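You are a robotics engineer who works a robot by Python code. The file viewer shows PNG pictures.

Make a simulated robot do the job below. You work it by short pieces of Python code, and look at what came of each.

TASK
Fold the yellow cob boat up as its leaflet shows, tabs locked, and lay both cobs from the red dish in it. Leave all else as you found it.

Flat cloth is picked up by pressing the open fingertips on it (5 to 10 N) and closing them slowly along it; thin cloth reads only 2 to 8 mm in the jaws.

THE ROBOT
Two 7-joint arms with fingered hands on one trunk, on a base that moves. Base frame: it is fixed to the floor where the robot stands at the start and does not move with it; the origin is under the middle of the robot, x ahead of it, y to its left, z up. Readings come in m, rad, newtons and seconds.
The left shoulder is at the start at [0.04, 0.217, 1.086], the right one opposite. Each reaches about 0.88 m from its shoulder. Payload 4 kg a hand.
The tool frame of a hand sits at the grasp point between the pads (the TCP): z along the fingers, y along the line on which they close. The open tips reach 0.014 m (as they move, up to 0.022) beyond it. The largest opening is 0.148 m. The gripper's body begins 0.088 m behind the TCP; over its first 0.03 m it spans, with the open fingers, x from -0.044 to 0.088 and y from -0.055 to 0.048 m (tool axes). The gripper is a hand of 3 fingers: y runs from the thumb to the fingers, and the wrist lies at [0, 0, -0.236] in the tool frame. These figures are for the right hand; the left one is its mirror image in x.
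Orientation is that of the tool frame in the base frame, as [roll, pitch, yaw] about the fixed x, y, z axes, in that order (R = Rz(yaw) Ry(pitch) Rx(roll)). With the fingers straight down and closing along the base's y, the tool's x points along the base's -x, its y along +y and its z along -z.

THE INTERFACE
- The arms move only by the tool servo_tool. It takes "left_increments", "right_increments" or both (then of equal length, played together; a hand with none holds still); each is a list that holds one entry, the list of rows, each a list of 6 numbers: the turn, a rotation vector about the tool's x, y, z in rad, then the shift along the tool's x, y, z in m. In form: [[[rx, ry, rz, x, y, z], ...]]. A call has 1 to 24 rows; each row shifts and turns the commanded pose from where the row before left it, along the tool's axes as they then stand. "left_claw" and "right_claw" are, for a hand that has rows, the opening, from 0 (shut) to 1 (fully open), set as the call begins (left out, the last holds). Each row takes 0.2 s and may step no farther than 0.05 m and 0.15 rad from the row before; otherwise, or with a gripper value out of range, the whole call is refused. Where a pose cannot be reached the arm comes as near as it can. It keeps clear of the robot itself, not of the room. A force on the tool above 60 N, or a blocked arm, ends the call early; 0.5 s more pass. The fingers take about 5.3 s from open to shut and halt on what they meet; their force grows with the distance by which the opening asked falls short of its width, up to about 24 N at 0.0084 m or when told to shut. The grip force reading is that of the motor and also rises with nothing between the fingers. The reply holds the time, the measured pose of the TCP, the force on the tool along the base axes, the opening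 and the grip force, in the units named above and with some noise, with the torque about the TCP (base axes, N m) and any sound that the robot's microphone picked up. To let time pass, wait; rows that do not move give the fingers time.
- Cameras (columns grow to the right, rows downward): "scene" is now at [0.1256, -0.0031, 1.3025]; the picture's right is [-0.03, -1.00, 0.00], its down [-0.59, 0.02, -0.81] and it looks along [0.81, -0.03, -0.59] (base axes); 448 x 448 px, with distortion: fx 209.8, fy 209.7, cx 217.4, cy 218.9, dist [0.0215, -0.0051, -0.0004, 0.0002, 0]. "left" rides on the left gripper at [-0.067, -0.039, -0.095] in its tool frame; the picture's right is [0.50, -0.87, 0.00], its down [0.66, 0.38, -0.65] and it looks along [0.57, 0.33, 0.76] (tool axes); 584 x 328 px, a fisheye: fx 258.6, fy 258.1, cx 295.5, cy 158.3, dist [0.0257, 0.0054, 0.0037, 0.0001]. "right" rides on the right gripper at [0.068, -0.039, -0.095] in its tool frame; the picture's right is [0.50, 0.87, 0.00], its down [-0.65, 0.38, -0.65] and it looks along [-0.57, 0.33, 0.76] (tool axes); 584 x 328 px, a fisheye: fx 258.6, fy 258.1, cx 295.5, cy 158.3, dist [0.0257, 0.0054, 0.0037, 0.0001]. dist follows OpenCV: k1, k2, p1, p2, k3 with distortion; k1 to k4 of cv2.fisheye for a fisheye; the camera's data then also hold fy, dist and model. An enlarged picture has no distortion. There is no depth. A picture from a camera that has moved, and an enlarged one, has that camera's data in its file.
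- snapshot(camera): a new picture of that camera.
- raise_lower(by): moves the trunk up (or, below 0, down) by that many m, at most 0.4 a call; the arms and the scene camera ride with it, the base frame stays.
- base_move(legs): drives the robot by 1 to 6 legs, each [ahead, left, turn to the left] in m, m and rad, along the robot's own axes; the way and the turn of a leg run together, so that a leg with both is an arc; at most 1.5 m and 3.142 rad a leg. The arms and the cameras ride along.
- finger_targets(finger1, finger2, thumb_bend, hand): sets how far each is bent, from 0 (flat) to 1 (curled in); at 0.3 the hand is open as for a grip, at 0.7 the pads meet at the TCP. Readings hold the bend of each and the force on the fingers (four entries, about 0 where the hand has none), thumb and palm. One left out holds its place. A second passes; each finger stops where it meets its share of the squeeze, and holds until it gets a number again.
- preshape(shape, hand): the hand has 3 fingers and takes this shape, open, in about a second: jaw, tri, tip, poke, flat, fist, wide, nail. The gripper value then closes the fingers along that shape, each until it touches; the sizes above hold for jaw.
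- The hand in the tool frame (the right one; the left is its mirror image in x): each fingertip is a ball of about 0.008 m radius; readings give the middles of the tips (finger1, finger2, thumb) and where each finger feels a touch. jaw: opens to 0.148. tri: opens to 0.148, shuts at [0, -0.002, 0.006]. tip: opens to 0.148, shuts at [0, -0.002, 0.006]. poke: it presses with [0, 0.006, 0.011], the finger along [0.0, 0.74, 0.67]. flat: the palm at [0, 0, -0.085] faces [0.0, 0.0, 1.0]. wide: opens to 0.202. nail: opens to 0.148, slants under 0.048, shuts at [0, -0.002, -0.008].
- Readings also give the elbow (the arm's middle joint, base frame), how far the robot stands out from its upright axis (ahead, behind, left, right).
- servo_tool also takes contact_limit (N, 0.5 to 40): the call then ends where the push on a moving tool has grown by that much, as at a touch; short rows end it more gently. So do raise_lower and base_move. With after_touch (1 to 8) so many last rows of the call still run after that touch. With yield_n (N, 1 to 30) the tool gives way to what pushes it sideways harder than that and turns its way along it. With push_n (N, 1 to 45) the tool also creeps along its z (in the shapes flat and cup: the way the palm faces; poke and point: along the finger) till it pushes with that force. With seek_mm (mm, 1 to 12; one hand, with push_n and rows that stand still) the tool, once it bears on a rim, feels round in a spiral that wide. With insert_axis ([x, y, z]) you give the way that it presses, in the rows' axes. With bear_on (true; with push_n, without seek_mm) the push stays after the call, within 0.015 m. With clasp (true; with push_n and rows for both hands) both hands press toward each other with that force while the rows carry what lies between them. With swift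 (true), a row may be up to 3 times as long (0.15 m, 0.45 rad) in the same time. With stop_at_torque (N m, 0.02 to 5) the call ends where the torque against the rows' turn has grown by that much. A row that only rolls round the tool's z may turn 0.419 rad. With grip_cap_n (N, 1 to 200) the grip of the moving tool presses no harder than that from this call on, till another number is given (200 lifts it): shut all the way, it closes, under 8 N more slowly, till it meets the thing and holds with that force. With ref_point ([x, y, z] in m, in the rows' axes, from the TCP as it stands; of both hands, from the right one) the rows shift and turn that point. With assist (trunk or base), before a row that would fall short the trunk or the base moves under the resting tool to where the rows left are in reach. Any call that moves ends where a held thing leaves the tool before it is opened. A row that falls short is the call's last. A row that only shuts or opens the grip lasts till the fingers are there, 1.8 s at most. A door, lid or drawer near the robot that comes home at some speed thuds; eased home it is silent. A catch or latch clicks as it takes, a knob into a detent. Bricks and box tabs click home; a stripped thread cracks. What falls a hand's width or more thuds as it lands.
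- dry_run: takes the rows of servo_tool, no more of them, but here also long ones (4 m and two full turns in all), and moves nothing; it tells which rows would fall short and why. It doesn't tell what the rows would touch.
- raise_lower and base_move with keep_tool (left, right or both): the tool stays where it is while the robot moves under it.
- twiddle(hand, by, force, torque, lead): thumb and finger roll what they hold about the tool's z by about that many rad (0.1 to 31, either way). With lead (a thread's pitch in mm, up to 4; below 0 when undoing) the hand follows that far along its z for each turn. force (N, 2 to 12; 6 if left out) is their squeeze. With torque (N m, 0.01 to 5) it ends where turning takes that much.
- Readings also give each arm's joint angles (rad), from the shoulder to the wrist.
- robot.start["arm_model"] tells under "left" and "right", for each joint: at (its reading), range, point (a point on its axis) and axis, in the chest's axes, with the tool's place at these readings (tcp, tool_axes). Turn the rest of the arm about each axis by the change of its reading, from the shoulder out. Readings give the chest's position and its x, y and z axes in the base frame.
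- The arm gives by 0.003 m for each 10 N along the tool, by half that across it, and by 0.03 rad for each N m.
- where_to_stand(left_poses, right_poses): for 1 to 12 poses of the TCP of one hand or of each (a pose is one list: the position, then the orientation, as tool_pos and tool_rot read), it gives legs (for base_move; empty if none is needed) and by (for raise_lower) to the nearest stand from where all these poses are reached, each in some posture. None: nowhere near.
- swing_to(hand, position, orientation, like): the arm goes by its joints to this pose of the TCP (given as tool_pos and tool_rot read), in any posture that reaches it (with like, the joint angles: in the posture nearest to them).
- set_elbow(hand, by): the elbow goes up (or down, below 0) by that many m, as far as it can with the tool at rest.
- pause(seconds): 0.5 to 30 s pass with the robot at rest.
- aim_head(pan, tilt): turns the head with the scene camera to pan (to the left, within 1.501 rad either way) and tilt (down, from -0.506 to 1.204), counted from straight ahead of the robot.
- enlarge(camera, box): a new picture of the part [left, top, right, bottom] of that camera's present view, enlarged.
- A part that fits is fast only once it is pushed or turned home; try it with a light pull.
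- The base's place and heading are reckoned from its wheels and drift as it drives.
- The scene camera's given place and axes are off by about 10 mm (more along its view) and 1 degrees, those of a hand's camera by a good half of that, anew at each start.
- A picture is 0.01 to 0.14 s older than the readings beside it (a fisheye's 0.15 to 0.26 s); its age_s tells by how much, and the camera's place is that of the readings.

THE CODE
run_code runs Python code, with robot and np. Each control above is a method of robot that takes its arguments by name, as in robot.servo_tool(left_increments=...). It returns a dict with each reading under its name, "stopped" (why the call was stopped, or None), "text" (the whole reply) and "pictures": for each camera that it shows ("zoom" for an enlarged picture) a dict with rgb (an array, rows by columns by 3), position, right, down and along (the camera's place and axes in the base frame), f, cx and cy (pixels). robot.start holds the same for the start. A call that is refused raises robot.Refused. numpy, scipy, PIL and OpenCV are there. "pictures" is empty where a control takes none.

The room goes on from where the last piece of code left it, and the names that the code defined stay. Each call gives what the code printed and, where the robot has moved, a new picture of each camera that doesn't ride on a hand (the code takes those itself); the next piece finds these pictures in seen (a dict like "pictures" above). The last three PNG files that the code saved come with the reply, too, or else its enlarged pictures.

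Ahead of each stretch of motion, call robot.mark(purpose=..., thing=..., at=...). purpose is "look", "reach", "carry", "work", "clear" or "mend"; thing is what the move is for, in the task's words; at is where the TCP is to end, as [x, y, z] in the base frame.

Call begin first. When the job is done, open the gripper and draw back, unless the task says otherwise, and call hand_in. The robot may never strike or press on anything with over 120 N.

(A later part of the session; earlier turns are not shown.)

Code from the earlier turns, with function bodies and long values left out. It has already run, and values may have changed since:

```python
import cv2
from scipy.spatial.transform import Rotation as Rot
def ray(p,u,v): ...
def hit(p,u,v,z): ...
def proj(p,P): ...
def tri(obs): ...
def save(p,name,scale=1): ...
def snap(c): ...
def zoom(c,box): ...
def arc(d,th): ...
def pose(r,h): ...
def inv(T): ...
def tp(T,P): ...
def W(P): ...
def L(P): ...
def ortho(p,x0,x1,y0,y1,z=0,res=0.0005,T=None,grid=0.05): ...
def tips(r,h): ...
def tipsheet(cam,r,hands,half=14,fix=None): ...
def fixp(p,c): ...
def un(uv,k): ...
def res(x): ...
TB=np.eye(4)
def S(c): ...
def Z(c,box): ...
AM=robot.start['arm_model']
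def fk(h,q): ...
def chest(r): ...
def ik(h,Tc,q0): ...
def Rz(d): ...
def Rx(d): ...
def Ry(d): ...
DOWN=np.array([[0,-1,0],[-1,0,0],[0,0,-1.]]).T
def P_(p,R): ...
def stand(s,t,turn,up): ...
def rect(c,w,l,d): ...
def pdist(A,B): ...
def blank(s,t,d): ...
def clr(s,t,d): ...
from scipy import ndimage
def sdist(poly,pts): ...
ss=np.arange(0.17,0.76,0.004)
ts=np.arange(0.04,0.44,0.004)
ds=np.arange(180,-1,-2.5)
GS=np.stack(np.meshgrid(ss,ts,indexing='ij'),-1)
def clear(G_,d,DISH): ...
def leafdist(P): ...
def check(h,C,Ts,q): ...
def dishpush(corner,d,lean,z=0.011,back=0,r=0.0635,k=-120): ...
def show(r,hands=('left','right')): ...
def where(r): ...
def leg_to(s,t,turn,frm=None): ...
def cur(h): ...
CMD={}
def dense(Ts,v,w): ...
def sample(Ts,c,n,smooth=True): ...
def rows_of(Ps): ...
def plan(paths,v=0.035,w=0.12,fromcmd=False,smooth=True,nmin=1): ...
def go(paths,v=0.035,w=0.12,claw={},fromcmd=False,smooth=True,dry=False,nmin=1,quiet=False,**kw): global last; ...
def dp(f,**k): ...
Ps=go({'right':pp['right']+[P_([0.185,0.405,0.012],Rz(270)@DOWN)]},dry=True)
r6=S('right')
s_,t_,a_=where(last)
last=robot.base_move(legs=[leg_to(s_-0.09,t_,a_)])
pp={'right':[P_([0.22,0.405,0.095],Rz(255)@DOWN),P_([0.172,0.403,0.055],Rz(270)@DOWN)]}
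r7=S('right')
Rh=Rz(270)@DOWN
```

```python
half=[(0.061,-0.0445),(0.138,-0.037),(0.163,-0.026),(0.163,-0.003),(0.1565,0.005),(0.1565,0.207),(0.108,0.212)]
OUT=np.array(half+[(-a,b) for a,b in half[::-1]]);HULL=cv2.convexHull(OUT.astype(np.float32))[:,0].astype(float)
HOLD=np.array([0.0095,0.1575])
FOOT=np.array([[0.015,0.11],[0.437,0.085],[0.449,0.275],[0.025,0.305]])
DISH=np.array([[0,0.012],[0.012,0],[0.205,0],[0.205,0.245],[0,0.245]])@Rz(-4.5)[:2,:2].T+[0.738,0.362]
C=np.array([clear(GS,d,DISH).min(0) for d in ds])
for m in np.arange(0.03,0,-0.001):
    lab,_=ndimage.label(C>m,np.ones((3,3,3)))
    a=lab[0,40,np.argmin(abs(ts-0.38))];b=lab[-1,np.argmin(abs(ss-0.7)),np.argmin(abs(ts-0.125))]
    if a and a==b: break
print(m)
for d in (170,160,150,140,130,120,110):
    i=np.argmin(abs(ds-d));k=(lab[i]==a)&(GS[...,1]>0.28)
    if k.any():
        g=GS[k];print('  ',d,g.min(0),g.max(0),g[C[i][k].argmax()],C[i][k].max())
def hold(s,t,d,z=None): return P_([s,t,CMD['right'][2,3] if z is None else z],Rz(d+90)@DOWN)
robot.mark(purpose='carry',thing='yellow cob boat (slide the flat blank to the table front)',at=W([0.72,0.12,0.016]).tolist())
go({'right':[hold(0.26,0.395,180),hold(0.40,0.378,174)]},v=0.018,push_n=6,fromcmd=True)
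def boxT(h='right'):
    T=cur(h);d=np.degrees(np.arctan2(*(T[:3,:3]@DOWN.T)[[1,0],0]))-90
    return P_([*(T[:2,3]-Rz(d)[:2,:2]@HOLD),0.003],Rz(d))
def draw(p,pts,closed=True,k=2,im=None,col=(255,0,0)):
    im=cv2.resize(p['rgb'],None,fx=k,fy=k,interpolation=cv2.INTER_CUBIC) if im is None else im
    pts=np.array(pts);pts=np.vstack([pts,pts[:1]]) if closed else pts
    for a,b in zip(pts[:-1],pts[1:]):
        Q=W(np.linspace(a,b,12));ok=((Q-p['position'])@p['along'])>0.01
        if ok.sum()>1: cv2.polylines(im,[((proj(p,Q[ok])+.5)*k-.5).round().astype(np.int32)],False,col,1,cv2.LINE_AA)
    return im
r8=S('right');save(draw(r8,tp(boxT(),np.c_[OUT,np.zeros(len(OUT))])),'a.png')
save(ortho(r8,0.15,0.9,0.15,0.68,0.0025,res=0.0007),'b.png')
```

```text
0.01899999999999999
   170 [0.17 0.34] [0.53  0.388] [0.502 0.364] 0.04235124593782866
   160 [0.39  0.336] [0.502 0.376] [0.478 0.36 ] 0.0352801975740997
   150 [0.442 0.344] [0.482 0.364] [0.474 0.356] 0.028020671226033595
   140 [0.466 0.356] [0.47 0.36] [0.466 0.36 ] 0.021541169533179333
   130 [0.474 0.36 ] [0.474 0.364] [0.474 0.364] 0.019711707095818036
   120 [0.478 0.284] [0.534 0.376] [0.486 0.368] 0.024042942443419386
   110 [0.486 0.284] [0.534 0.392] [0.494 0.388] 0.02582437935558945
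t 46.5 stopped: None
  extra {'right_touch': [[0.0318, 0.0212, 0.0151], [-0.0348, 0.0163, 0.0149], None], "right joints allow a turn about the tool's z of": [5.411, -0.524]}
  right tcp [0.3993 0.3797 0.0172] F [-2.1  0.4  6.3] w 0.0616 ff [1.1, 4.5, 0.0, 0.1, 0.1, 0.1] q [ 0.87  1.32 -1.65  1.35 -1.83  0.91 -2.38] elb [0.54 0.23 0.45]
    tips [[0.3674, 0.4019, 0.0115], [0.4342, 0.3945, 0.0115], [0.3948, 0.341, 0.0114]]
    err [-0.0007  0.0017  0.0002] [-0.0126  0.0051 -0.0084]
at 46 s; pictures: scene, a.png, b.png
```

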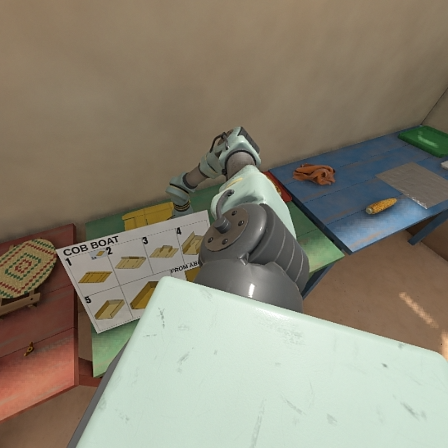

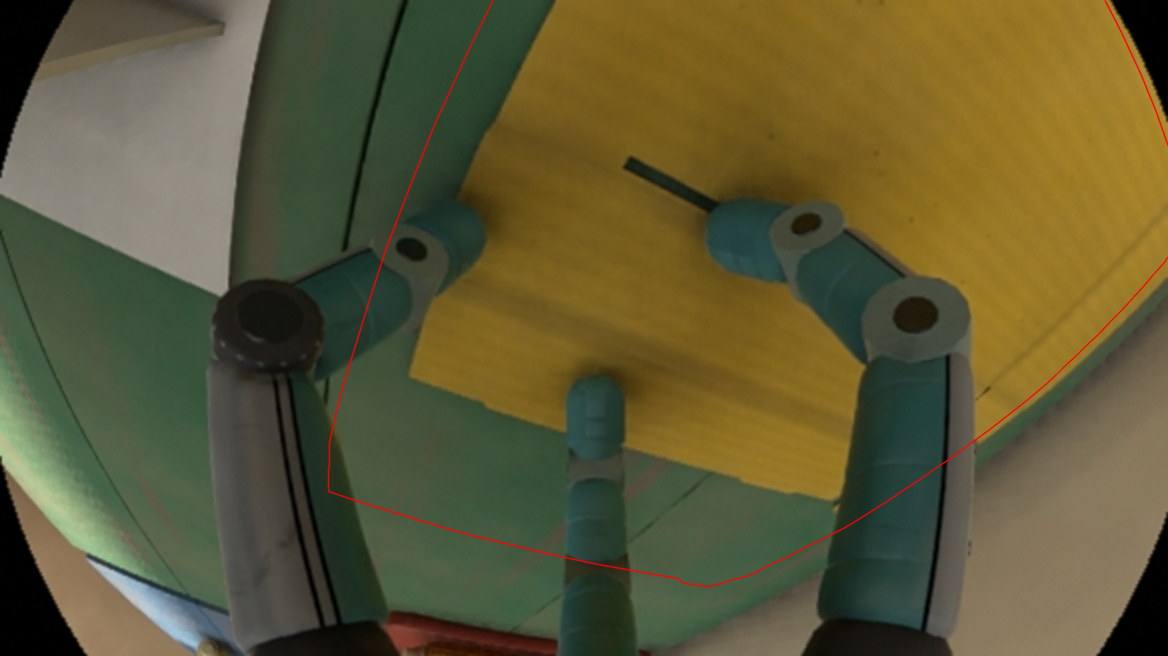

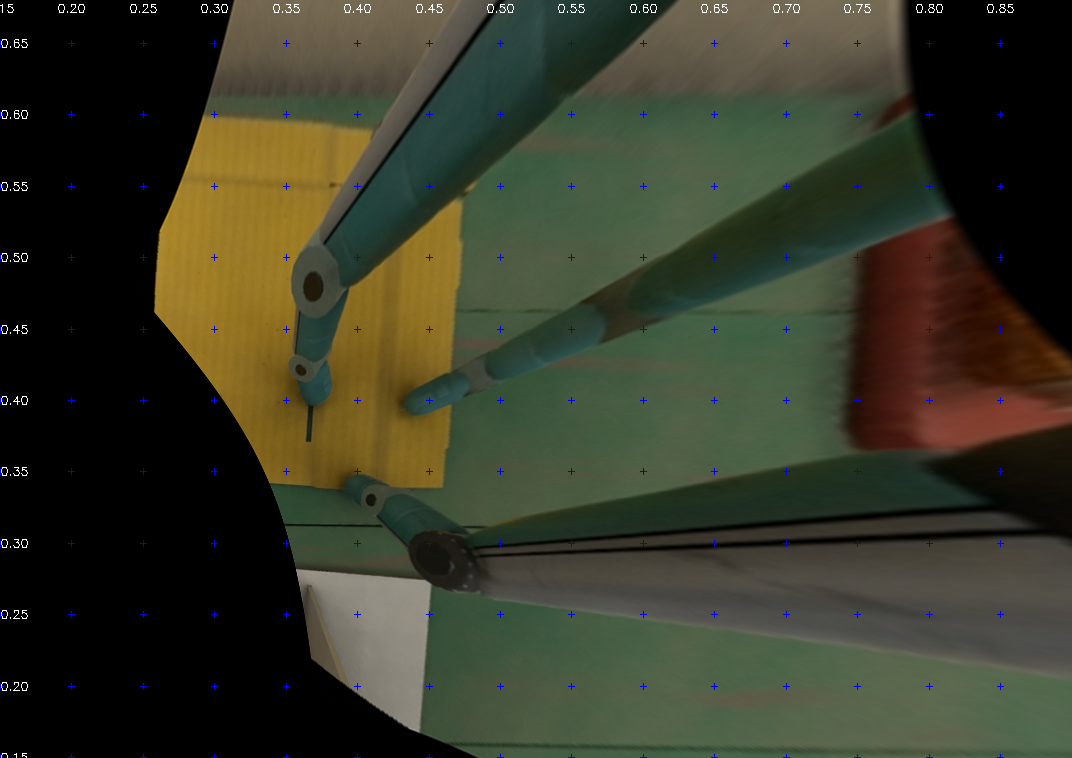

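```python
Bx=P_([0.3206,0.5568,0],Rz(175.8))
CMD['right']=P_([0.3993,0.3797,0.017],Rz(174+90)@DOWN)
REL=inv(Bx)@CMD['right']
def bpose(s,t,d): return P_([*(np.array([s,t])-Rz(d)[:2,:2]@HOLD),0],Rz(d))
print(tp(Bx,[*HOLD,0]))
def press(h,f,n=5,**kw):
    global last
    last=robot.servo_tool(**{h+'_increments':[[[0]*6]*n]},push_n=f,**kw);show(last,[h])
press('right',12,5)
seg=[(0.40,0.372,170),(0.47,0.36,158)]
print([clear(np.array(p[:2]),p[2],DISH) for p in seg])
go({'right':[bpose(*p)@REL for p in seg]},v=0.014,w=0.05,push_n=12,fromcmd=True)
def lookblank(box=(0.25,0.95,0.1,0.68)):
    p=S('right');B=cur('right')@inv(REL);B=P_([*B[:2,3],0.003],Rz(np.degrees(np.arctan2(B[1,0],B[0,0]))))
    print('box',B[:2,3],np.degrees(np.arctan2(B[1,0],B[0,0])))
    save(draw(p,tp(B,np.c_[OUT,np.zeros(len(OUT))])),'a.png');save(ortho(p,*box,0.003,res=0.0007),'b.png');return p
r9=lookblank()
```

```text
[0.2996 0.4004 0.    ]
t 48.0 stopped: None
  extra {'left_mean force': [0.03, -0.12, 0.1], 'right_mean force': [-1.42, 0.73, 10.86], 'right_touch': [[0.0304, 0.0218, 0.0151], [-0.0346, 0.0164, 0.0154], [0.0042, -0.0418, 0.0138]], "right joints allow a turn about the tool's z of": [5.411, -0.524]}
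  right tcp [0.3991 0.3801 0.0174] F [-2.  -0.8 13.2] w 0.0611 ff [2.3, 9.6, 0.0, 0.0, 1.6, 0.0] q [ 0.87  1.32 -1.65  1.35 -1.83  0.91 -2.38] elb [0.54 0.23 0.45]
    tips [[0.3677, 0.4027, 0.011], [0.4348, 0.3963, 0.0123], [0.3946, 0.3415, 0.0114]]
[array([0.0361, 0.0325, 0.1484]), array([0.0335, 0.0322, 0.0473])]
t 51.2 stopped: None
  extra {'right_touch': [[0.0345, 0.0157, 0.0154], [-0.034, 0.0154, 0.0144], None], "right joints allow a turn about the tool's z of": [5.236, -0.698]}
  right tcp [0.5584 0.313  0.0169] F [-3.8  2.2 12.6] w 0.0611 ff [2.0, 10.3, 0.0, 0.0, 0.0, 0.0] q [ 0.57  1.57 -1.72  1.47 -1.49  0.49 -2.23] elb [0.61 0.19 0.5 ]
    tips [[0.5353, 0.344, 0.0104], [0.5954, 0.3181, 0.0105], [0.5438, 0.2783, 0.0119]]
    err [-0.0002  0.0032 -0.0001] [-0.0116  0.0031 -0.0101]
box [0.5357 0.5057] 158.5811283469029
at 51 s; pictures: scene, a.png, b.png
```

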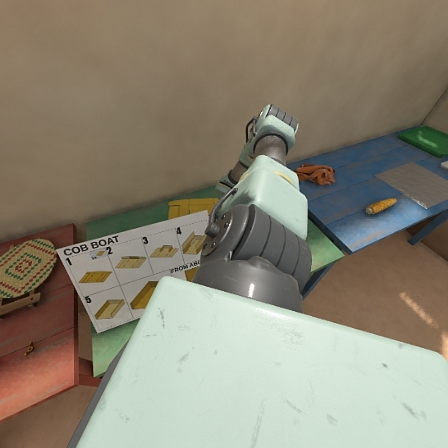

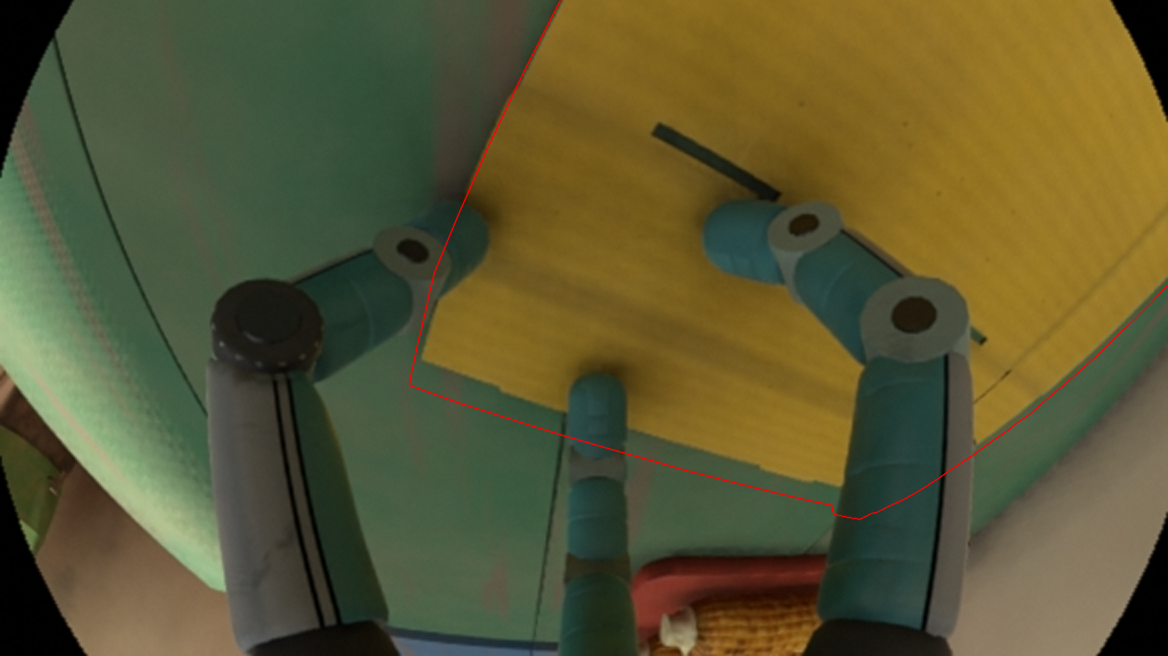

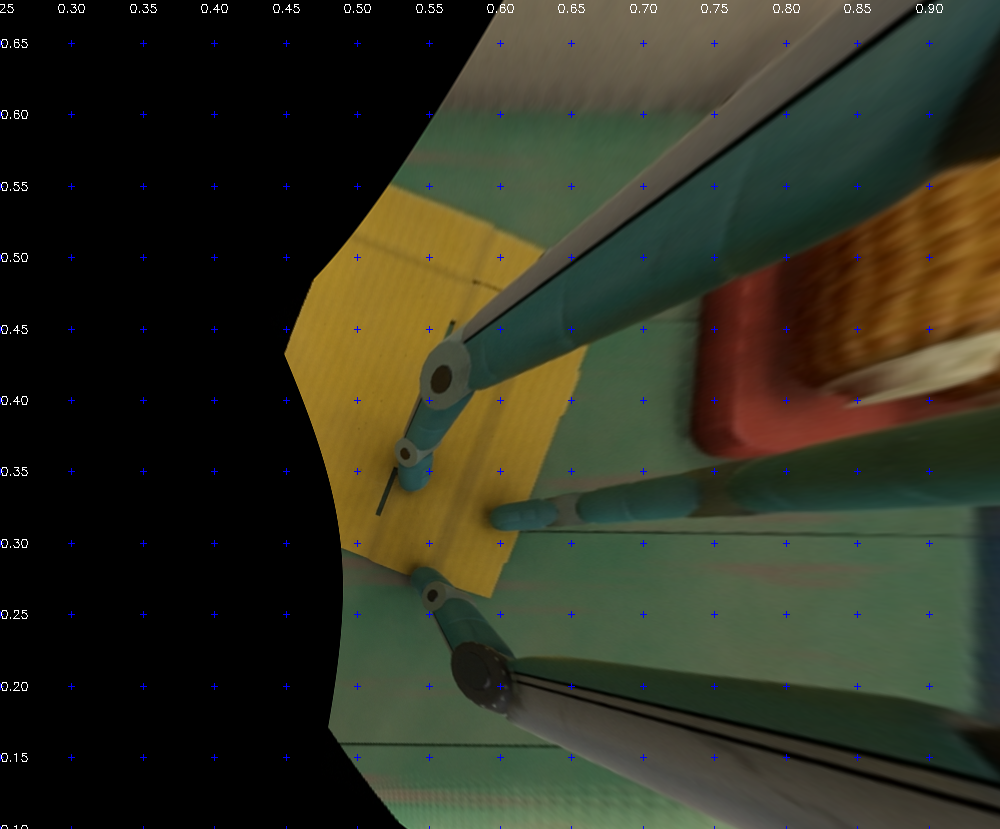

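```python
Bx=P_([0.525,0.510,0],Rz(158.6))
REL=inv(Bx)@P_([0.5584,0.313,0.017],Rz(158.6+90)@DOWN)
print(tp(Bx,[*HOLD,0]),REL[:3,3])
seg=[(0.468,0.36,145),(0.474,0.36,131),(0.497,0.335,120),(0.55,0.25,104),(0.61,0.18,75),(0.68,0.14,35),(0.72,0.118,0)]
for p in seg: print(p,clear(np.array(p[:2]),p[2],DISH),(bpose(*p)@REL)[:3,3])
Ps=go({'right':[bpose(*p)@REL for p in seg]},v=0.014,w=0.08,dry=True,fromcmd=True)
q=check('right',inv(TB)@chest(last),Ps['right'][::4],last['right_joint angles'])
print()
q=check('right',stand(0.267,-0.281,49,0.08),Ps['right'][::4],last['right_joint angles'])
print()
q=check('right',stand(0.52,-0.27,0,0.05),Ps['right'][::4],last['right_joint angles'])
```

```text
[0.4587 0.3668 0.    ] [-0.103   0.1712  0.017 ]
(0.468, 0.36, 145) [0.0236 0.026  0.0272] [0.5523 0.2842 0.017 ]
(0.474, 0.36, 131) [0.0258 0.0201 0.0197] [0.5374 0.2661 0.017 ]
(0.497, 0.335, 120) [0.0623 0.0171 0.0285] [0.5413 0.2307 0.017 ]
(0.55, 0.25, 104) [0.1787 0.0375 0.0135] [0.5639 0.1375 0.017 ]
(0.61, 0.18, 75) [0.2872 0.0895 0.0598] [0.5676 0.0749 0.017 ]
(0.68, 0.14, 35) [0.3571 0.0785 0.0942] [0.58   0.0867 0.017 ]
(0.72, 0.118, 0) [0.4495 0.1116 0.1826] [0.6075 0.1317 0.017 ]
38 rows; every row is in reach
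right fingertips at the last pose, as now bent (base frame): [[1.692, -0.584, 0.803], [1.64, -0.544, 0.803], [1.7, -0.518, 0.804]]
[0.559 0.31  0.017] err 0.0000 [ 0.58  1.57 -1.71  1.46 -1.49  0.52 -2.24] reach 0.522 elb [0.61 0.19 0.5 ] leaf: fore 0.129 up 0.301 hand 0.129
[0.544 0.276 0.017] err 0.0004 [ 0.57  1.59 -1.73  1.62 -1.75  0.48 -1.61] reach 0.491 elb [0.61 0.19 0.51] leaf: fore 0.106 up 0.310 hand 0.106
[0.541 0.233 0.017] err 0.0004 [ 0.57  1.62 -1.8   1.77 -2.09  0.43 -0.93] reach 0.458 elb [0.62 0.18 0.52] leaf: fore 0.103 up 0.319 hand 0.102
[0.555 0.176 0.017] err 0.0005 [ 0.65  1.65 -2.02  1.91 -2.59  0.4  -0.27] reach 0.426 elb [0.63 0.17 0.52] leaf: fore 0.133 up 0.330 hand 0.119
[0.565 0.126 0.017] err 0.0031 [ 1.14  1.7  -2.57  2.02 -2.86  0.47  0.07] reach 0.401 elb [0.65 0.15 0.52] leaf: fore 0.163 up 0.342 hand 0.131
[0.567 0.08  0.017] err 0.0206 [ 1.08  1.71 -2.57  2.08 -2.86  0.49  0.39] reach 0.385 elb [0.65 0.15 0.52] leaf: fore 0.178 up 0.344 hand 0.135
[0.57  0.076 0.017] err 0.0223 [ 1.07  1.71 -2.57  2.08 -2.86  0.48  0.71] reach 0.385 elb [0.65 0.15 0.52] leaf: fore 0.182 up 0.346 hand 0.139
[0.576 0.082 0.017] err 0.0199 [ 1.07  1.72 -2.57  2.06 -2.86  0.46  1.03] reach 0.390 elb [0.65 0.15 0.53] leaf: fore 0.184 up 0.348 hand 0.144
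[0.584 0.092 0.017] err 0.0159 [ 1.07  1.73 -2.57  2.03 -2.86  0.43  1.34] reach 0.397 elb [0.65 0.15 0.53] leaf: fore 0.187 up 0.351 hand 0.152
[0.599 0.116 0.017] err 0.0072 [ 1.08  1.74 -2.57  1.96 -2.86  0.37  1.67] reach 0.413 elb [0.66 0.14 0.53] leaf: fore 0.193 up 0.353 hand 0.165

[0.559 0.31  0.017] err 0.0001 [ 0.54  1.94 -1.41  1.79 -1.56  0.84 -2.31] reach 0.454 elb [0.65 0.14 0.46] leaf: fore 0.130 up 0.283 hand 0.130
[0.544 0.276 0.017] err 0.0002 [ 0.55  1.98 -1.44  1.95 -1.69  0.79 -1.8 ] reach 0.418 elb [0.65 0.13 0.47] leaf: fore 0.105 up 0.292 hand 0.105
[0.541 0.233 0.017] err 0.0002 [ 0.6   2.03 -1.54  2.1  -1.84  0.74 -1.32] reach 0.380 elb [0.66 0.12 0.48] leaf: fore 0.103 up 0.304 hand 0.102
[0.555 0.176 0.017] err 0.0002 [ 0.7   2.11 -1.73  2.25 -2.04  0.7  -1.01] reach 0.340 elb [0.68 0.08 0.49] leaf: fore 0.133 up 0.323 hand 0.119
[0.565 0.126 0.017] err 0.0001 [ 0.84  2.2  -1.92  2.37 -2.24  0.73 -0.75] reach 0.308 elb [0.7  0.05 0.49] leaf: fore 0.166 up 0.338 hand 0.131
[0.567 0.08  0.017] err 0.0001 [ 1.02  2.31 -2.09  2.48 -2.4   0.86 -0.46] reach 0.278 elb [ 0.72 -0.01  0.47] leaf: fore 0.194 up 0.348 hand 0.135
[0.57  0.076 0.017] err 0.0000 [ 1.12  2.36 -2.12  2.48 -2.38  0.95 -0.25] reach 0.278 elb [ 0.73 -0.03  0.46] leaf: fore 0.199 up 0.350 hand 0.139
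[0.576 0.082 0.017] err 0.0000 [ 1.21  2.4  -2.11  2.45 -2.34  1.03 -0.05] reach 0.286 elb [ 0.74 -0.05  0.44] leaf: fore 0.199 up 0.351 hand 0.144
[0.584 0.092 0.017] err 0.0000 [ 1.28  2.43 -2.09  2.41 -2.29  1.11  0.13] reach 0.298 elb [ 0.74 -0.06  0.43] leaf: fore 0.199 up 0.352 hand 0.152
[0.599 0.116 0.017] err 0.0000 [ 1.35  2.43 -2.05  2.32 -2.22  1.18  0.3 ] reach 0.323 elb [ 0.74 -0.07  0.41] leaf: fore 0.197 up 0.351 hand 0.165

[0.559 0.31  0.017] err 0.0002 [ 1.62  0.13 -2.    1.15 -1.75  1.44 -2.17] reach 0.574 elb [0.76 0.14 0.34] leaf: fore 0.130 up 0.351 hand 0.130
[0.544 0.276 0.017] err 0.0001 [ 1.63  0.16 -1.97  1.32 -1.82  1.43 -1.7 ] reach 0.548 elb [0.77 0.14 0.35] leaf: fore 0.105 up 0.360 hand 0.105
[0.541 0.233 0.017] err 0.0001 [ 1.62  0.21 -1.94  1.53 -1.91  1.44 -1.22] reach 0.509 elb [0.78 0.13 0.35] leaf: fore 0.103 up 0.377 hand 0.102
[0.555 0.176 0.017] err 0.0001 [ 1.62  0.29 -1.92  1.8  -2.02  1.46 -0.86] reach 0.453 elb [0.81 0.13 0.35] leaf: fore 0.133 up 0.406 hand 0.119
[0.565 0.126 0.017] err 0.0001 [ 1.6   0.34 -1.9   2.   -2.12  1.51 -0.52] reach 0.404 elb [0.83 0.12 0.34] leaf: fore 0.166 up 0.421 hand 0.131
[0.567 0.08  0.017] err 0.0001 [ 1.54  0.35 -1.84  2.16 -2.23  1.62 -0.07] reach 0.363 elb [0.83 0.12 0.32] leaf: fore 0.194 up 0.422 hand 0.135
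[0.57  0.076 0.017] err 0.0000 [ 1.49  0.37 -1.79  2.18 -2.28  1.69  0.22] reach 0.358 elb [0.84 0.12 0.3 ] leaf: fore 0.199 up 0.426 hand 0.139
[0.576 0.082 0.017] err 0.0000 [ 1.45  0.4  -1.74  2.17 -2.32  1.75  0.47] reach 0.361 elb [0.85 0.12 0.29] leaf: fore 0.199 up 0.434 hand 0.144
[0.584 0.092 0.017] err 0.0000 [ 1.41  0.43 -1.69  2.15 -2.35  1.8   0.7 ] reach 0.366 elb [0.86 0.11 0.28] leaf: fore 0.199 up 0.444 hand 0.152
[0.599 0.116 0.017] err 0.0000 [ 1.38  0.48 -1.64  2.09 -2.37  1.84  0.88] reach 0.382 elb [0.88 0.1  0.27] leaf: fore 0.197 up 0.457 hand 0.165
at 51 s; pictures: scene
```

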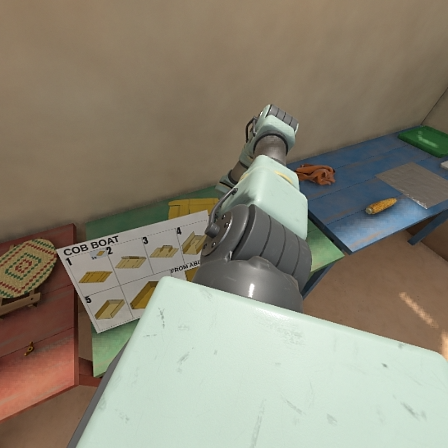

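```python
last=robot.raise_lower(by=-0.14,keep_tool='right');show(last)
T=cur('right');CMD['right']=P_([0.5584,0.313,0.017],Rz(158.6+90)@DOWN)
print(Rot.from_matrix(T[:3,:3]@DOWN.T).as_euler('xyz',degrees=True))
r9=lookblank()
```

```text
t 54.2 stopped: None
  extra {'right_touch': [[0.0348, 0.0171, 0.0159], [-0.0347, 0.0185, 0.0157], None]}
  left tcp [-0.2845 -0.1169  0.3102] F [ 0.4 -0.4  0.4] w 0.1479 ff [0.0, 0.0, 0.1, 0.1, 0.1, 0.0] q [ 1.89  0.69 -1.58  1.54 -2.11  2.22 -1.48] elb [-0.26 -0.39  0.48]
    tips [[-0.3656, -0.1011, 0.3046], [-0.2574, -0.1947, 0.3038], [-0.2308, -0.0551, 0.3044]]
  right tcp [0.5606 0.312  0.0183] F [-2.1  0.6 10.8] w 0.0608 ff [2.4, 8.7, 0.0, 0.0, 0.1, 0.0] q [ 0.64  1.89 -1.52  1.76 -1.62  0.81 -2.28] elb [0.65 0.14 0.46]
    tips [[0.5374, 0.344, 0.0129], [0.5996, 0.3159, 0.0127], [0.5459, 0.2773, 0.0132]]
[  -0.0573    0.7215 -113.4487]
box [0.5343 0.5102] 156.55205997027204
at 54 s; pictures: scene, a.png, b.png
```

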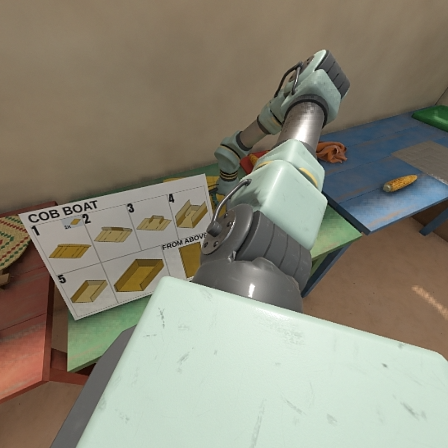

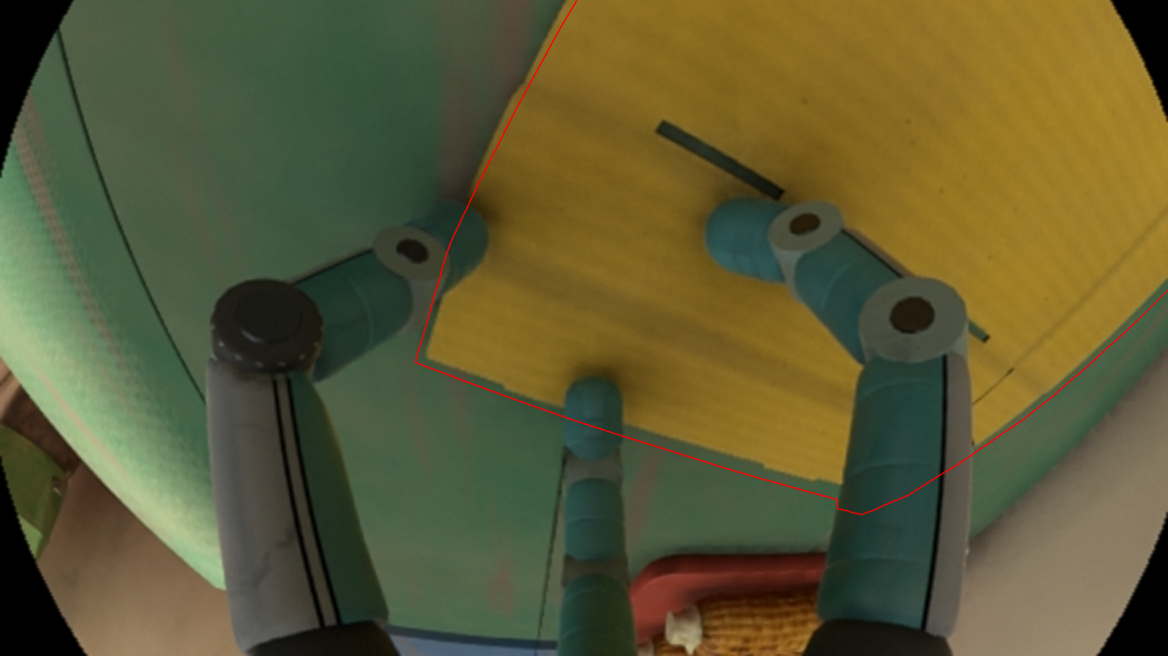

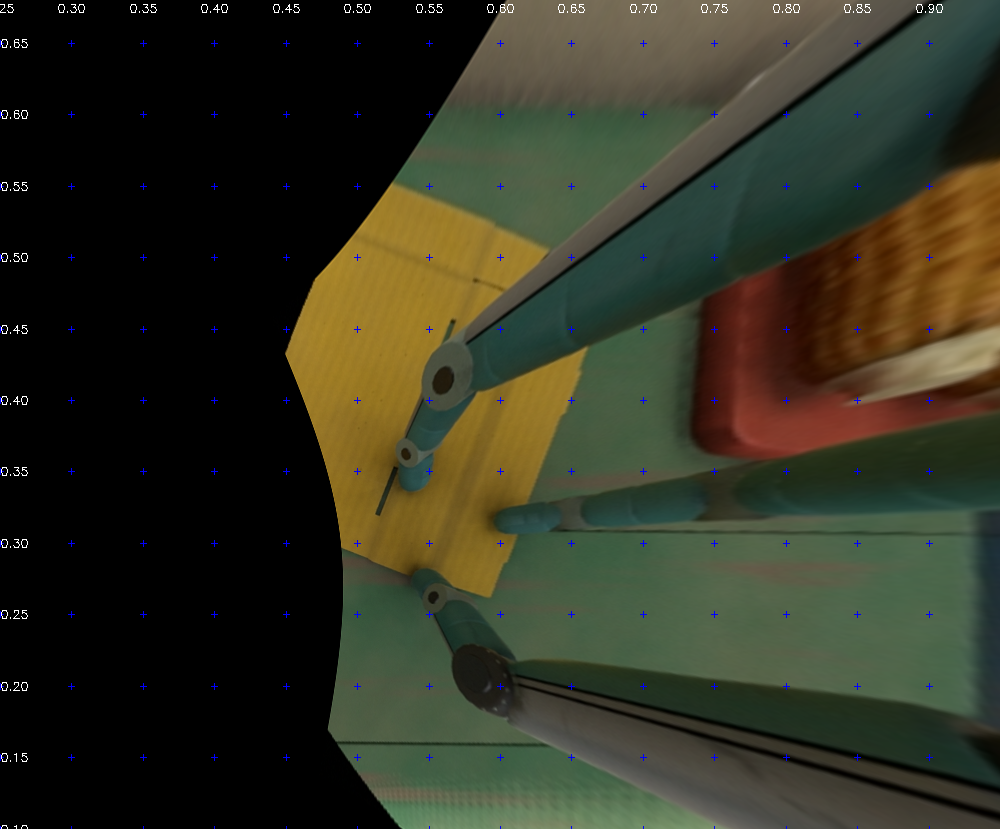

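```python
CMD['right']=P_([0.5606,0.312,0.017],Rz(156.6+90)@DOWN)
lean=P_([0,0,0],Rot.from_rotvec([-0.004,-0.014,0]).as_matrix())
last=robot.servo_tool(right_increments=[[[-0.002,-0.007,0,0,0,0]]*2],push_n=12);show(last,['right'])
REL=inv(Bx)@CMD['right']
seg=[(0.468,0.36,145),(0.475,0.358,131),(0.488,0.347,123)]
go({'right':[bpose(*p)@REL for p in seg]},v=0.010,w=0.06,push_n=12,fromcmd=True)
r9=lookblank()
```

```text
t 55.1 stopped: None
  extra {'right_touch': [[0.0349, 0.0154, 0.015], [-0.0352, 0.0187, 0.0159], None], "right joints allow a turn about the tool's z of": [5.236, -0.698]}
  right tcp [0.5603 0.3123 0.0179] F [-2.8  0.5 12.3] w 0.0616 ff [5.0, 6.7, 0.0, 0.0, 0.0, 0.0] q [ 0.64  1.89 -1.51  1.76 -1.64  0.82 -2.27] elb [0.65 0.14 0.46]
    tips [[0.5368, 0.3439, 0.012], [0.6003, 0.3158, 0.0129], [0.5455, 0.2777, 0.0127]]
t 58.0 stopped: None
  extra {'right_touch': [[0.0329, 0.0184, 0.0151], [-0.0334, 0.0157, 0.015], None], "right joints allow a turn about the tool's z of": [5.236, -3.316]}
  right tcp [0.5372 0.2445 0.0161] F [-0.1  3.1 13.8] w 0.0605 ff [6.1, 5.6, 0.1, 0.0, 0.0, 0.0] q [ 0.63  1.96 -1.58  2.05 -1.92  0.74 -1.27] elb [0.65 0.13 0.48]
    tips [[0.5343, 0.2824, 0.0112], [0.5692, 0.2275, 0.0102], [0.5052, 0.2248, 0.0106]]
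    err [-0.0017  0.0015 -0.0009] [-0.0236  0.005  -0.0034]
box [0.6232 0.4268] 123.20002461892743
at 58 s; pictures: scene, a.png, b.png
```

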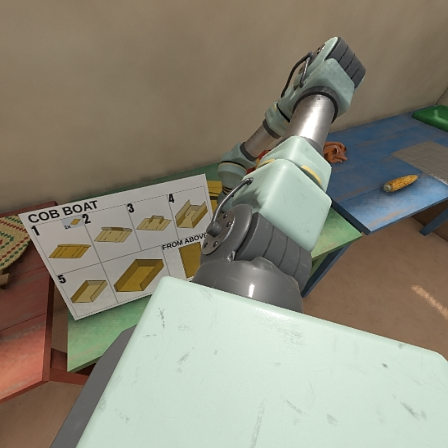

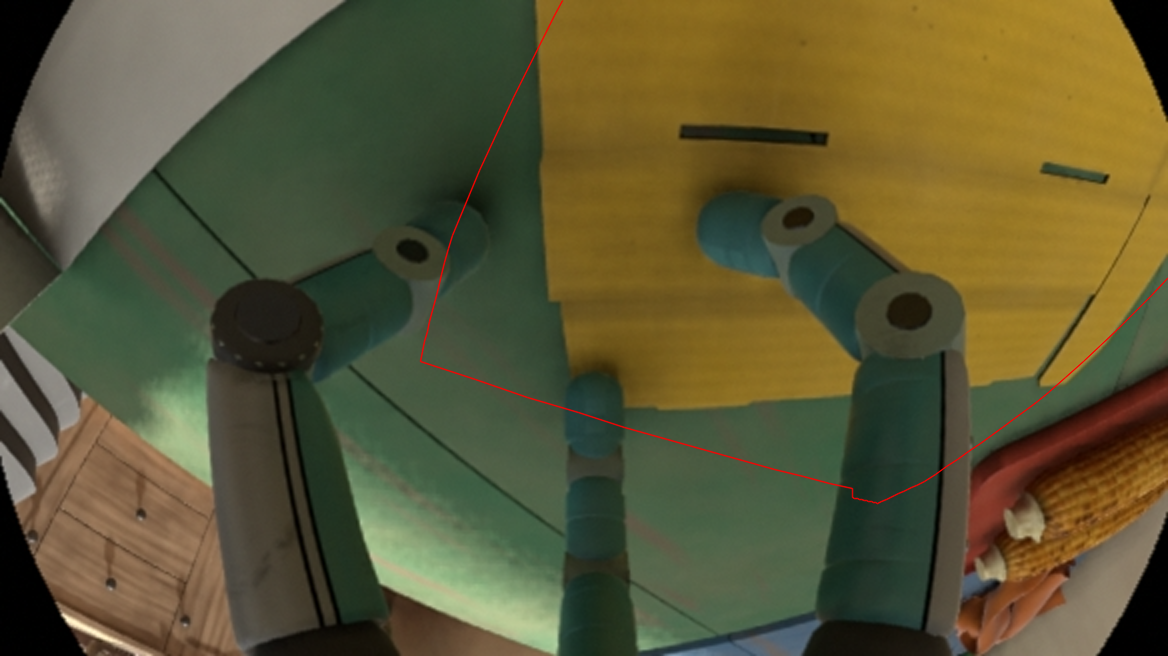

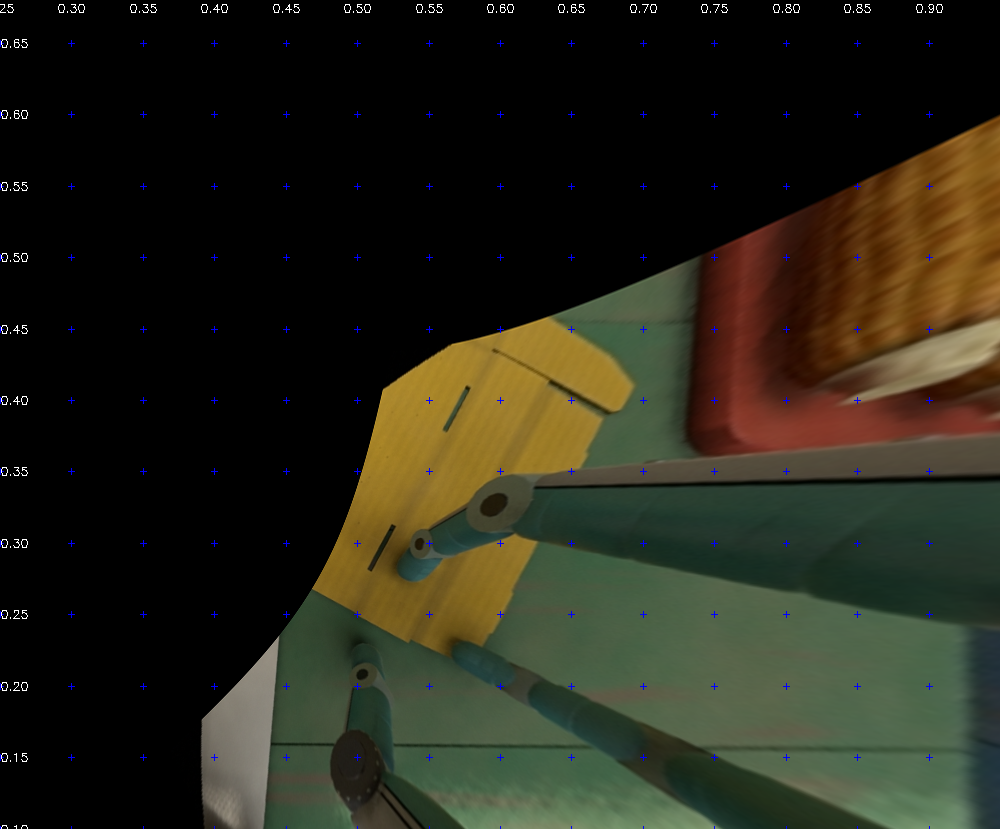

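```python
Bx=P_([0.5416,0.4686,0],Rz(152))
REL=P_([-0.02,0.11,0.017],Rz(90)@DOWN)
Tg=Bx@REL
def up(T,z): T=T.copy();T[2,3]+=z;return T
robot.mark(purpose='mend',thing='yellow cob boat (wider hold on the blank)',at=W(Tg[:3,3]).tolist())
go({'right':[P_([0.542,0.26,0.034],Rz(216)@DOWN),P_([0.53,0.33,0.04],Rz(234)@DOWN),up(Tg,0.014)]},v=0.014,claw={'right':1.0})
p=S('right');save(draw(p,tp(up(Bx,0.003),np.c_[OUT,np.zeros(len(OUT))])),'a.png');save(ortho(p,0.25,0.95,0.1,0.68,0.003,res=0.0007),'b.png')
```

```text
t 60.5 stopped: None
  extra {"right joints allow a turn about the tool's z of": [5.236, -0.698]}
  right tcp [0.5084 0.3599 0.0234] F [0.4 0.6 0.6] w 0.1481 ff [0.1, 0.0, 0.0, 0.1, 0.0, 0.0] q [ 0.58  1.76 -1.26  1.62 -1.67  1.06 -2.26] elb [0.63 0.17 0.43]
    tips [[0.4654, 0.429, 0.016], [0.5907, 0.362, 0.0166], [0.4695, 0.2872, 0.019]]
    err [ 0.0008 -0.0022 -0.0076] [ 0.0186 -0.003   0.0046]
at 60 s; pictures: scene, a.png, b.png
```

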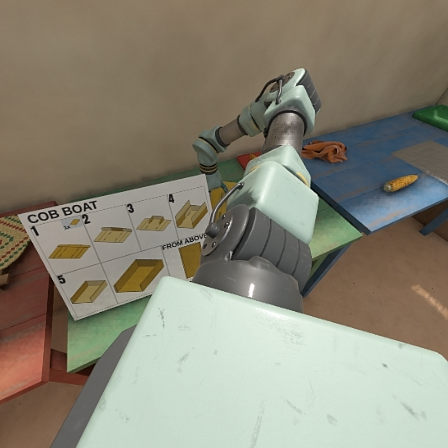

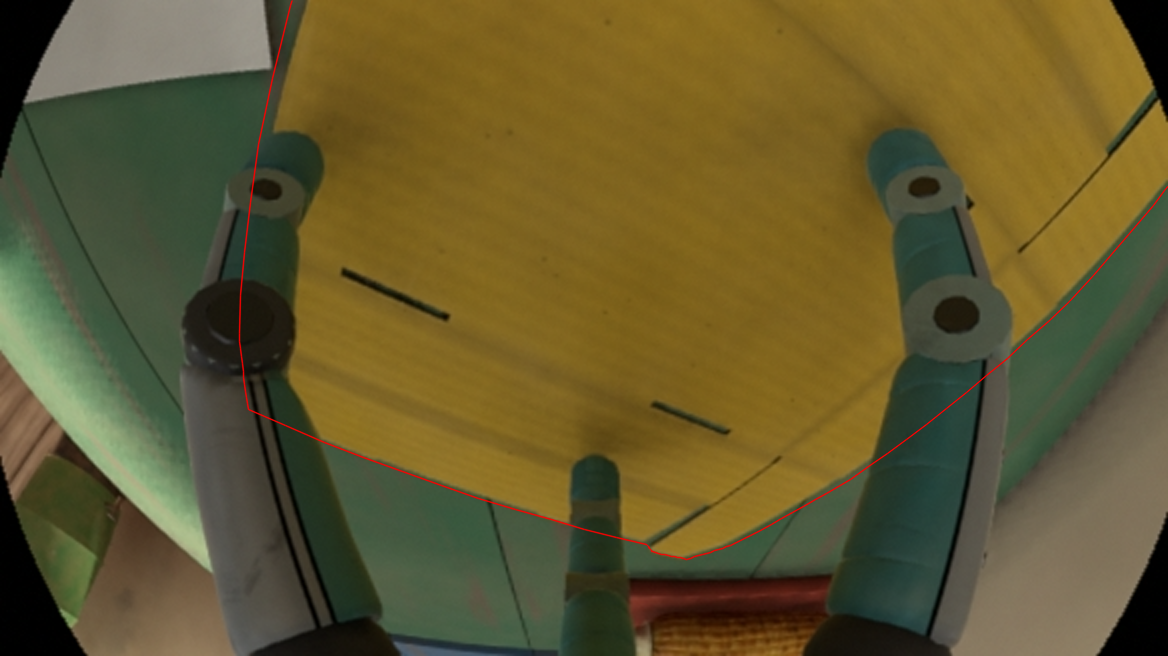

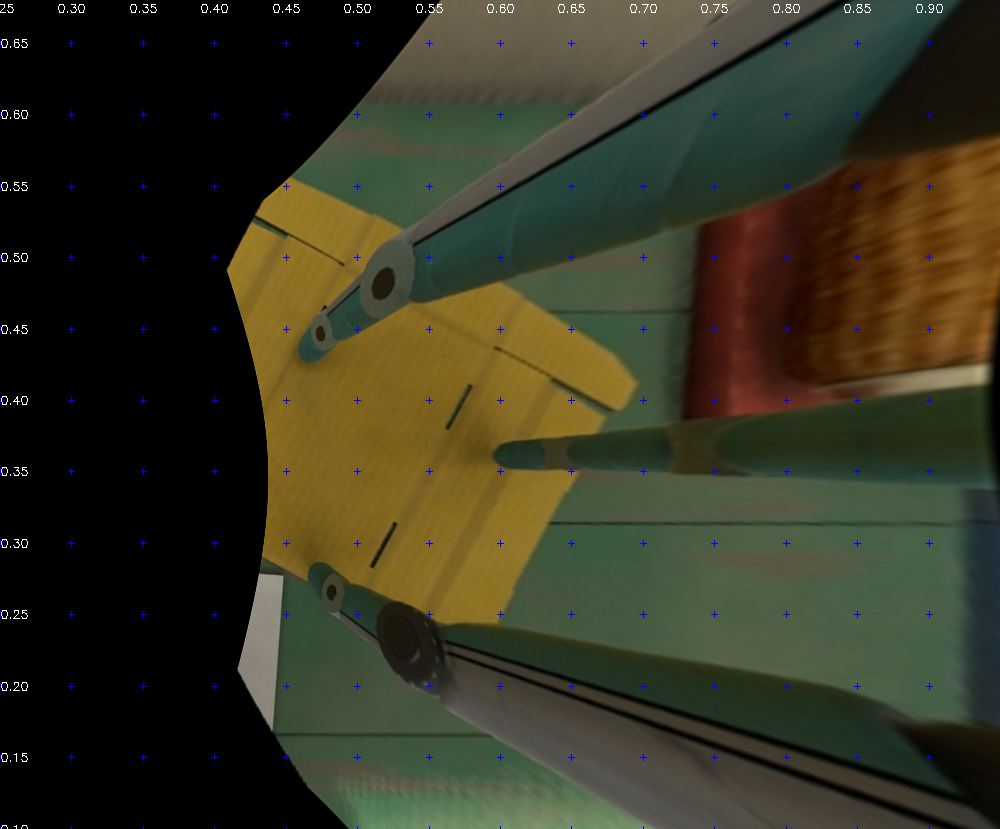

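```python
Bx=P_([0.543,0.470,0],Rz(151.5))
REL=P_([-0.02,0.105,0.017],Rz(90)@DOWN)
go({'right':[up(Bx@REL,-0.002)]},v=0.003,quiet=True)
press('right',10,3)
robot.mark(purpose='carry',thing='yellow cob boat (slide the flat blank to the table front)',at=W([0.69,0.07,0.016]).tolist())
CMD['right']=Bx@REL
seg=[(0.468,0.355,141),(0.475,0.358,131),(0.486,0.349,124)]
go({'right':[bpose(*p)@REL for p in seg]},v=0.010,w=0.05,push_n=10,fromcmd=True)
print(last['right_wrist_torque'])
r9=lookblank()
```

```text
t 63.2 stopped: None
  extra {'left_mean force': [0.06, 0.17, -0.21], 'right_mean force': [-0.52, 0.13, 5.19], 'right_touch': [[0.0719, 0.0406, 0.0117], [-0.0713, 0.041, 0.0119], [0.0007, -0.0832, 0.0114]], "right joints allow a turn about the tool's z of": [5.236, -0.698]}
  right tcp [0.5115 0.3683 0.0145] F [-1.3 -0.6  8.5] w 0.1471 ff [2.5, 2.7, 0.1, 0.1, 2.8, 0.0] q [ 0.57  1.74 -1.26  1.58 -1.68  1.04 -2.26] elb [0.62 0.18 0.42]
    tips [[0.4675, 0.4382, 0.0092], [0.5937, 0.3704, 0.0084], [0.4718, 0.2951, 0.0097]]
t 65.8 stopped: None
  extra {'right_touch': [[0.0709, 0.0422, 0.0118], [-0.0726, 0.0415, 0.0121], [-0.0002, -0.0859, 0.0105]], "right joints allow a turn about the tool's z of": [4.712, -1.047]}
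  right tcp [0.5467 0.3548 0.0135] F [-0.6  3.4 10.4] w 0.1454 ff [1.8, 3.9, 0.1, 0.0, 4.3, 0.0] q [ 0.55  1.8  -1.35  1.59 -1.56  0.92 -1.84] elb [0.63 0.16 0.44]
    tips [[0.541, 0.4372, 0.0075], [0.6207, 0.319, 0.0072], [0.4792, 0.3089, 0.0083]]
    err [ 0.0006  0.0009 -0.0035] [-0.0026  0.002  -0.0061]
[-0.11, 0.13, 0.13]
box [0.6221 0.4307] 124.35183188391977
at 66 s; pictures: scene, a.png, b.png
```

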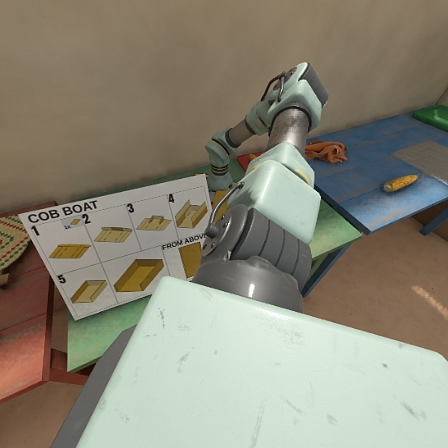

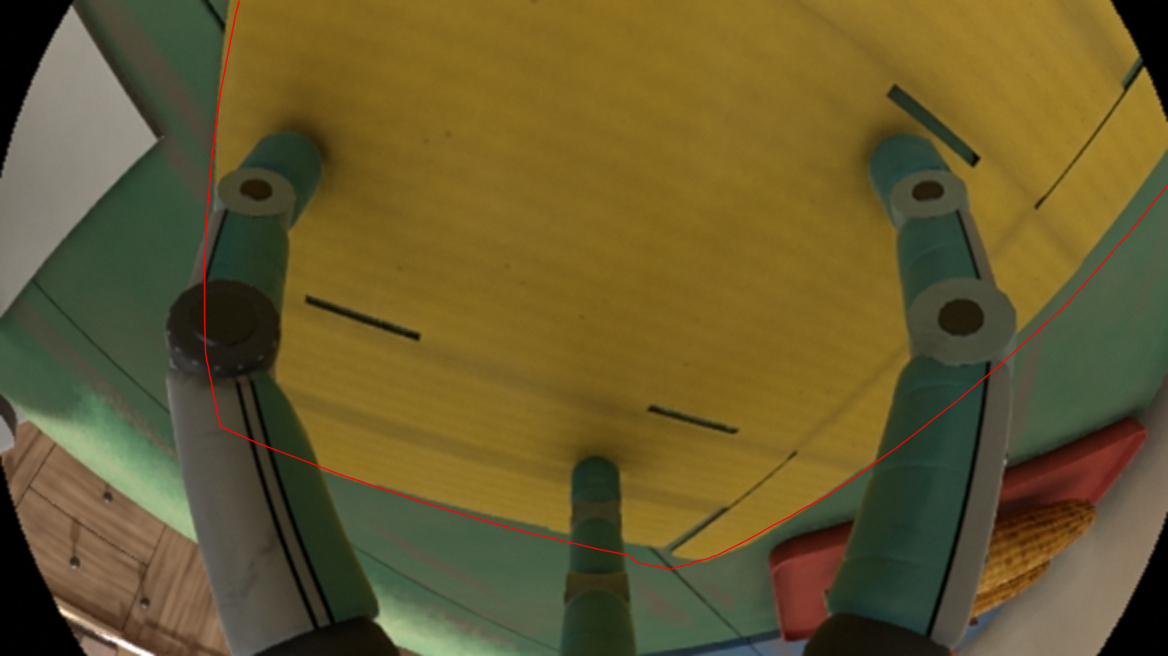

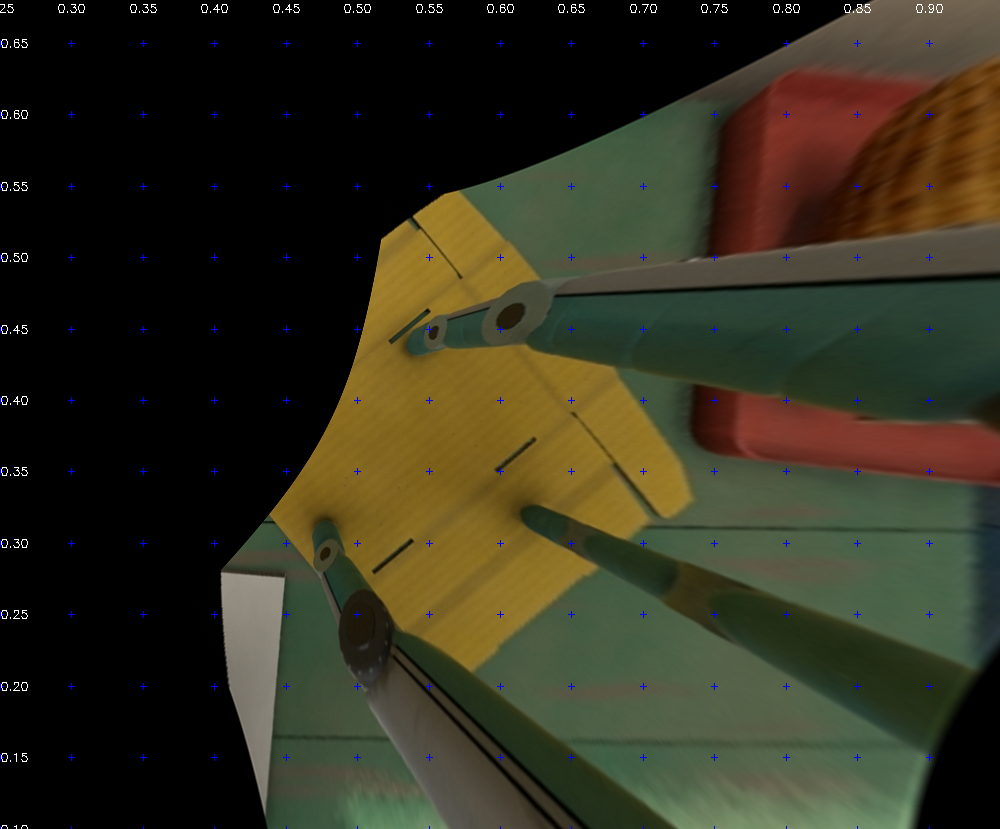

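```python
Bx=P_([0.613,0.440,0],Rz(129.5))
REL=inv(Bx)@CMD['right'];print(tp(Bx,[*HOLD,0]))
seg=[(0.495,0.335,117),(0.522,0.27,101),(0.565,0.20,80),(0.62,0.165,52)]
Ps,R,n=plan({'right':[bpose(*p)@REL for p in seg]},v=0.014,w=0.07,fromcmd=True)
for T in Ps['right'][::3]:
    B=T@inv(REL);print(T[:2,3],clear(tp(B,[*HOLD,0])[:2],np.degrees(np.arctan2(B[1,0],B[0,0])),DISH))
q=check('right',inv(TB)@chest(last),Ps['right'][::4],last['right_joint angles'])
go({'right':[bpose(*p)@REL for p in seg]},v=0.014,w=0.07,push_n=9,fromcmd=True)
r9=lookblank((0.35,1.0,-0.15,0.5))
```

```text
[0.4854 0.3471 0.    ]
[0.546  0.3539] [0.0397 0.0195 0.0174]
[0.5552 0.3298] [0.0653 0.0139 0.0331]
[0.5658 0.2929] [0.1092 0.0106 0.0392]
[0.5776 0.2499] [0.1624 0.0154 0.0323]
[0.5909 0.2078] [0.221  0.0328 0.0123]
[0.6051 0.1684] [0.2628 0.0525 0.0214]
[0.6184 0.1402] [0.2797 0.0533 0.0647]
[0.6313 0.1179] [0.2976 0.0516 0.0871]
[0.546 0.354 0.017] err 0.0000 [ 0.55  1.8  -1.34  1.59 -1.57  0.94 -1.84] reach 0.498 elb [0.63 0.17 0.44] leaf: fore 0.139 up 0.265 hand 0.143
[0.559 0.319 0.017] err 0.0001 [ 0.55  1.87 -1.43  1.71 -1.56  0.82 -1.5 ] reach 0.472 elb [0.64 0.15 0.46] leaf: fore 0.134 up 0.284 hand 0.134
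[0.574 0.264 0.017] err 0.0001 [ 0.55  1.96 -1.57  1.89 -1.63  0.65 -1.17] reach 0.431 elb [0.65 0.13 0.49] leaf: fore 0.134 up 0.306 hand 0.134
[0.591 0.208 0.017] err 0.0002 [ 0.61  2.04 -1.74  2.04 -1.79  0.53 -0.8 ] reach 0.395 elb [0.66 0.11 0.5 ] leaf: fore 0.157 up 0.325 hand 0.153
[0.61  0.158 0.017] err 0.0002 [ 0.75  2.13 -1.94  2.14 -1.98  0.51 -0.47] reach 0.370 elb [0.68 0.07 0.51] leaf: fore 0.189 up 0.343 hand 0.174
[0.627 0.125 0.017] err 0.0001 [ 0.88  2.21 -2.08  2.18 -2.07  0.54 -0.25] reach 0.360 elb [0.7  0.03 0.51] leaf: fore 0.218 up 0.356 hand 0.193
t 71.0 stopped: None
  extra {'right_touch': [[0.0721, 0.04, 0.0121], [-0.0732, 0.0418, 0.0111], [0.0003, -0.0829, 0.0117]], "right joints allow a turn about the tool's z of": [3.491, -4.014]}
  right tcp [0.6413 0.106  0.0138] F [-0.8  0.6 10.6] w 0.1477 ff [3.1, 4.0, 0.1, 0.1, 2.9, 0.0] q [ 0.87  2.23 -2.16  2.18 -2.12  0.45  0.01] elb [0.7  0.03 0.51]
    tips [[0.7197, 0.1313, 0.0086], [0.6237, 0.0256, 0.0084], [0.5806, 0.1632, 0.0082]]
    err [ 0.0016 -0.0013 -0.0032] [ 0.0006  0.004  -0.0078]
box [0.7403 0.0601] 52.44527778001572
at 71 s; pictures: scene, a.png, b.png
```

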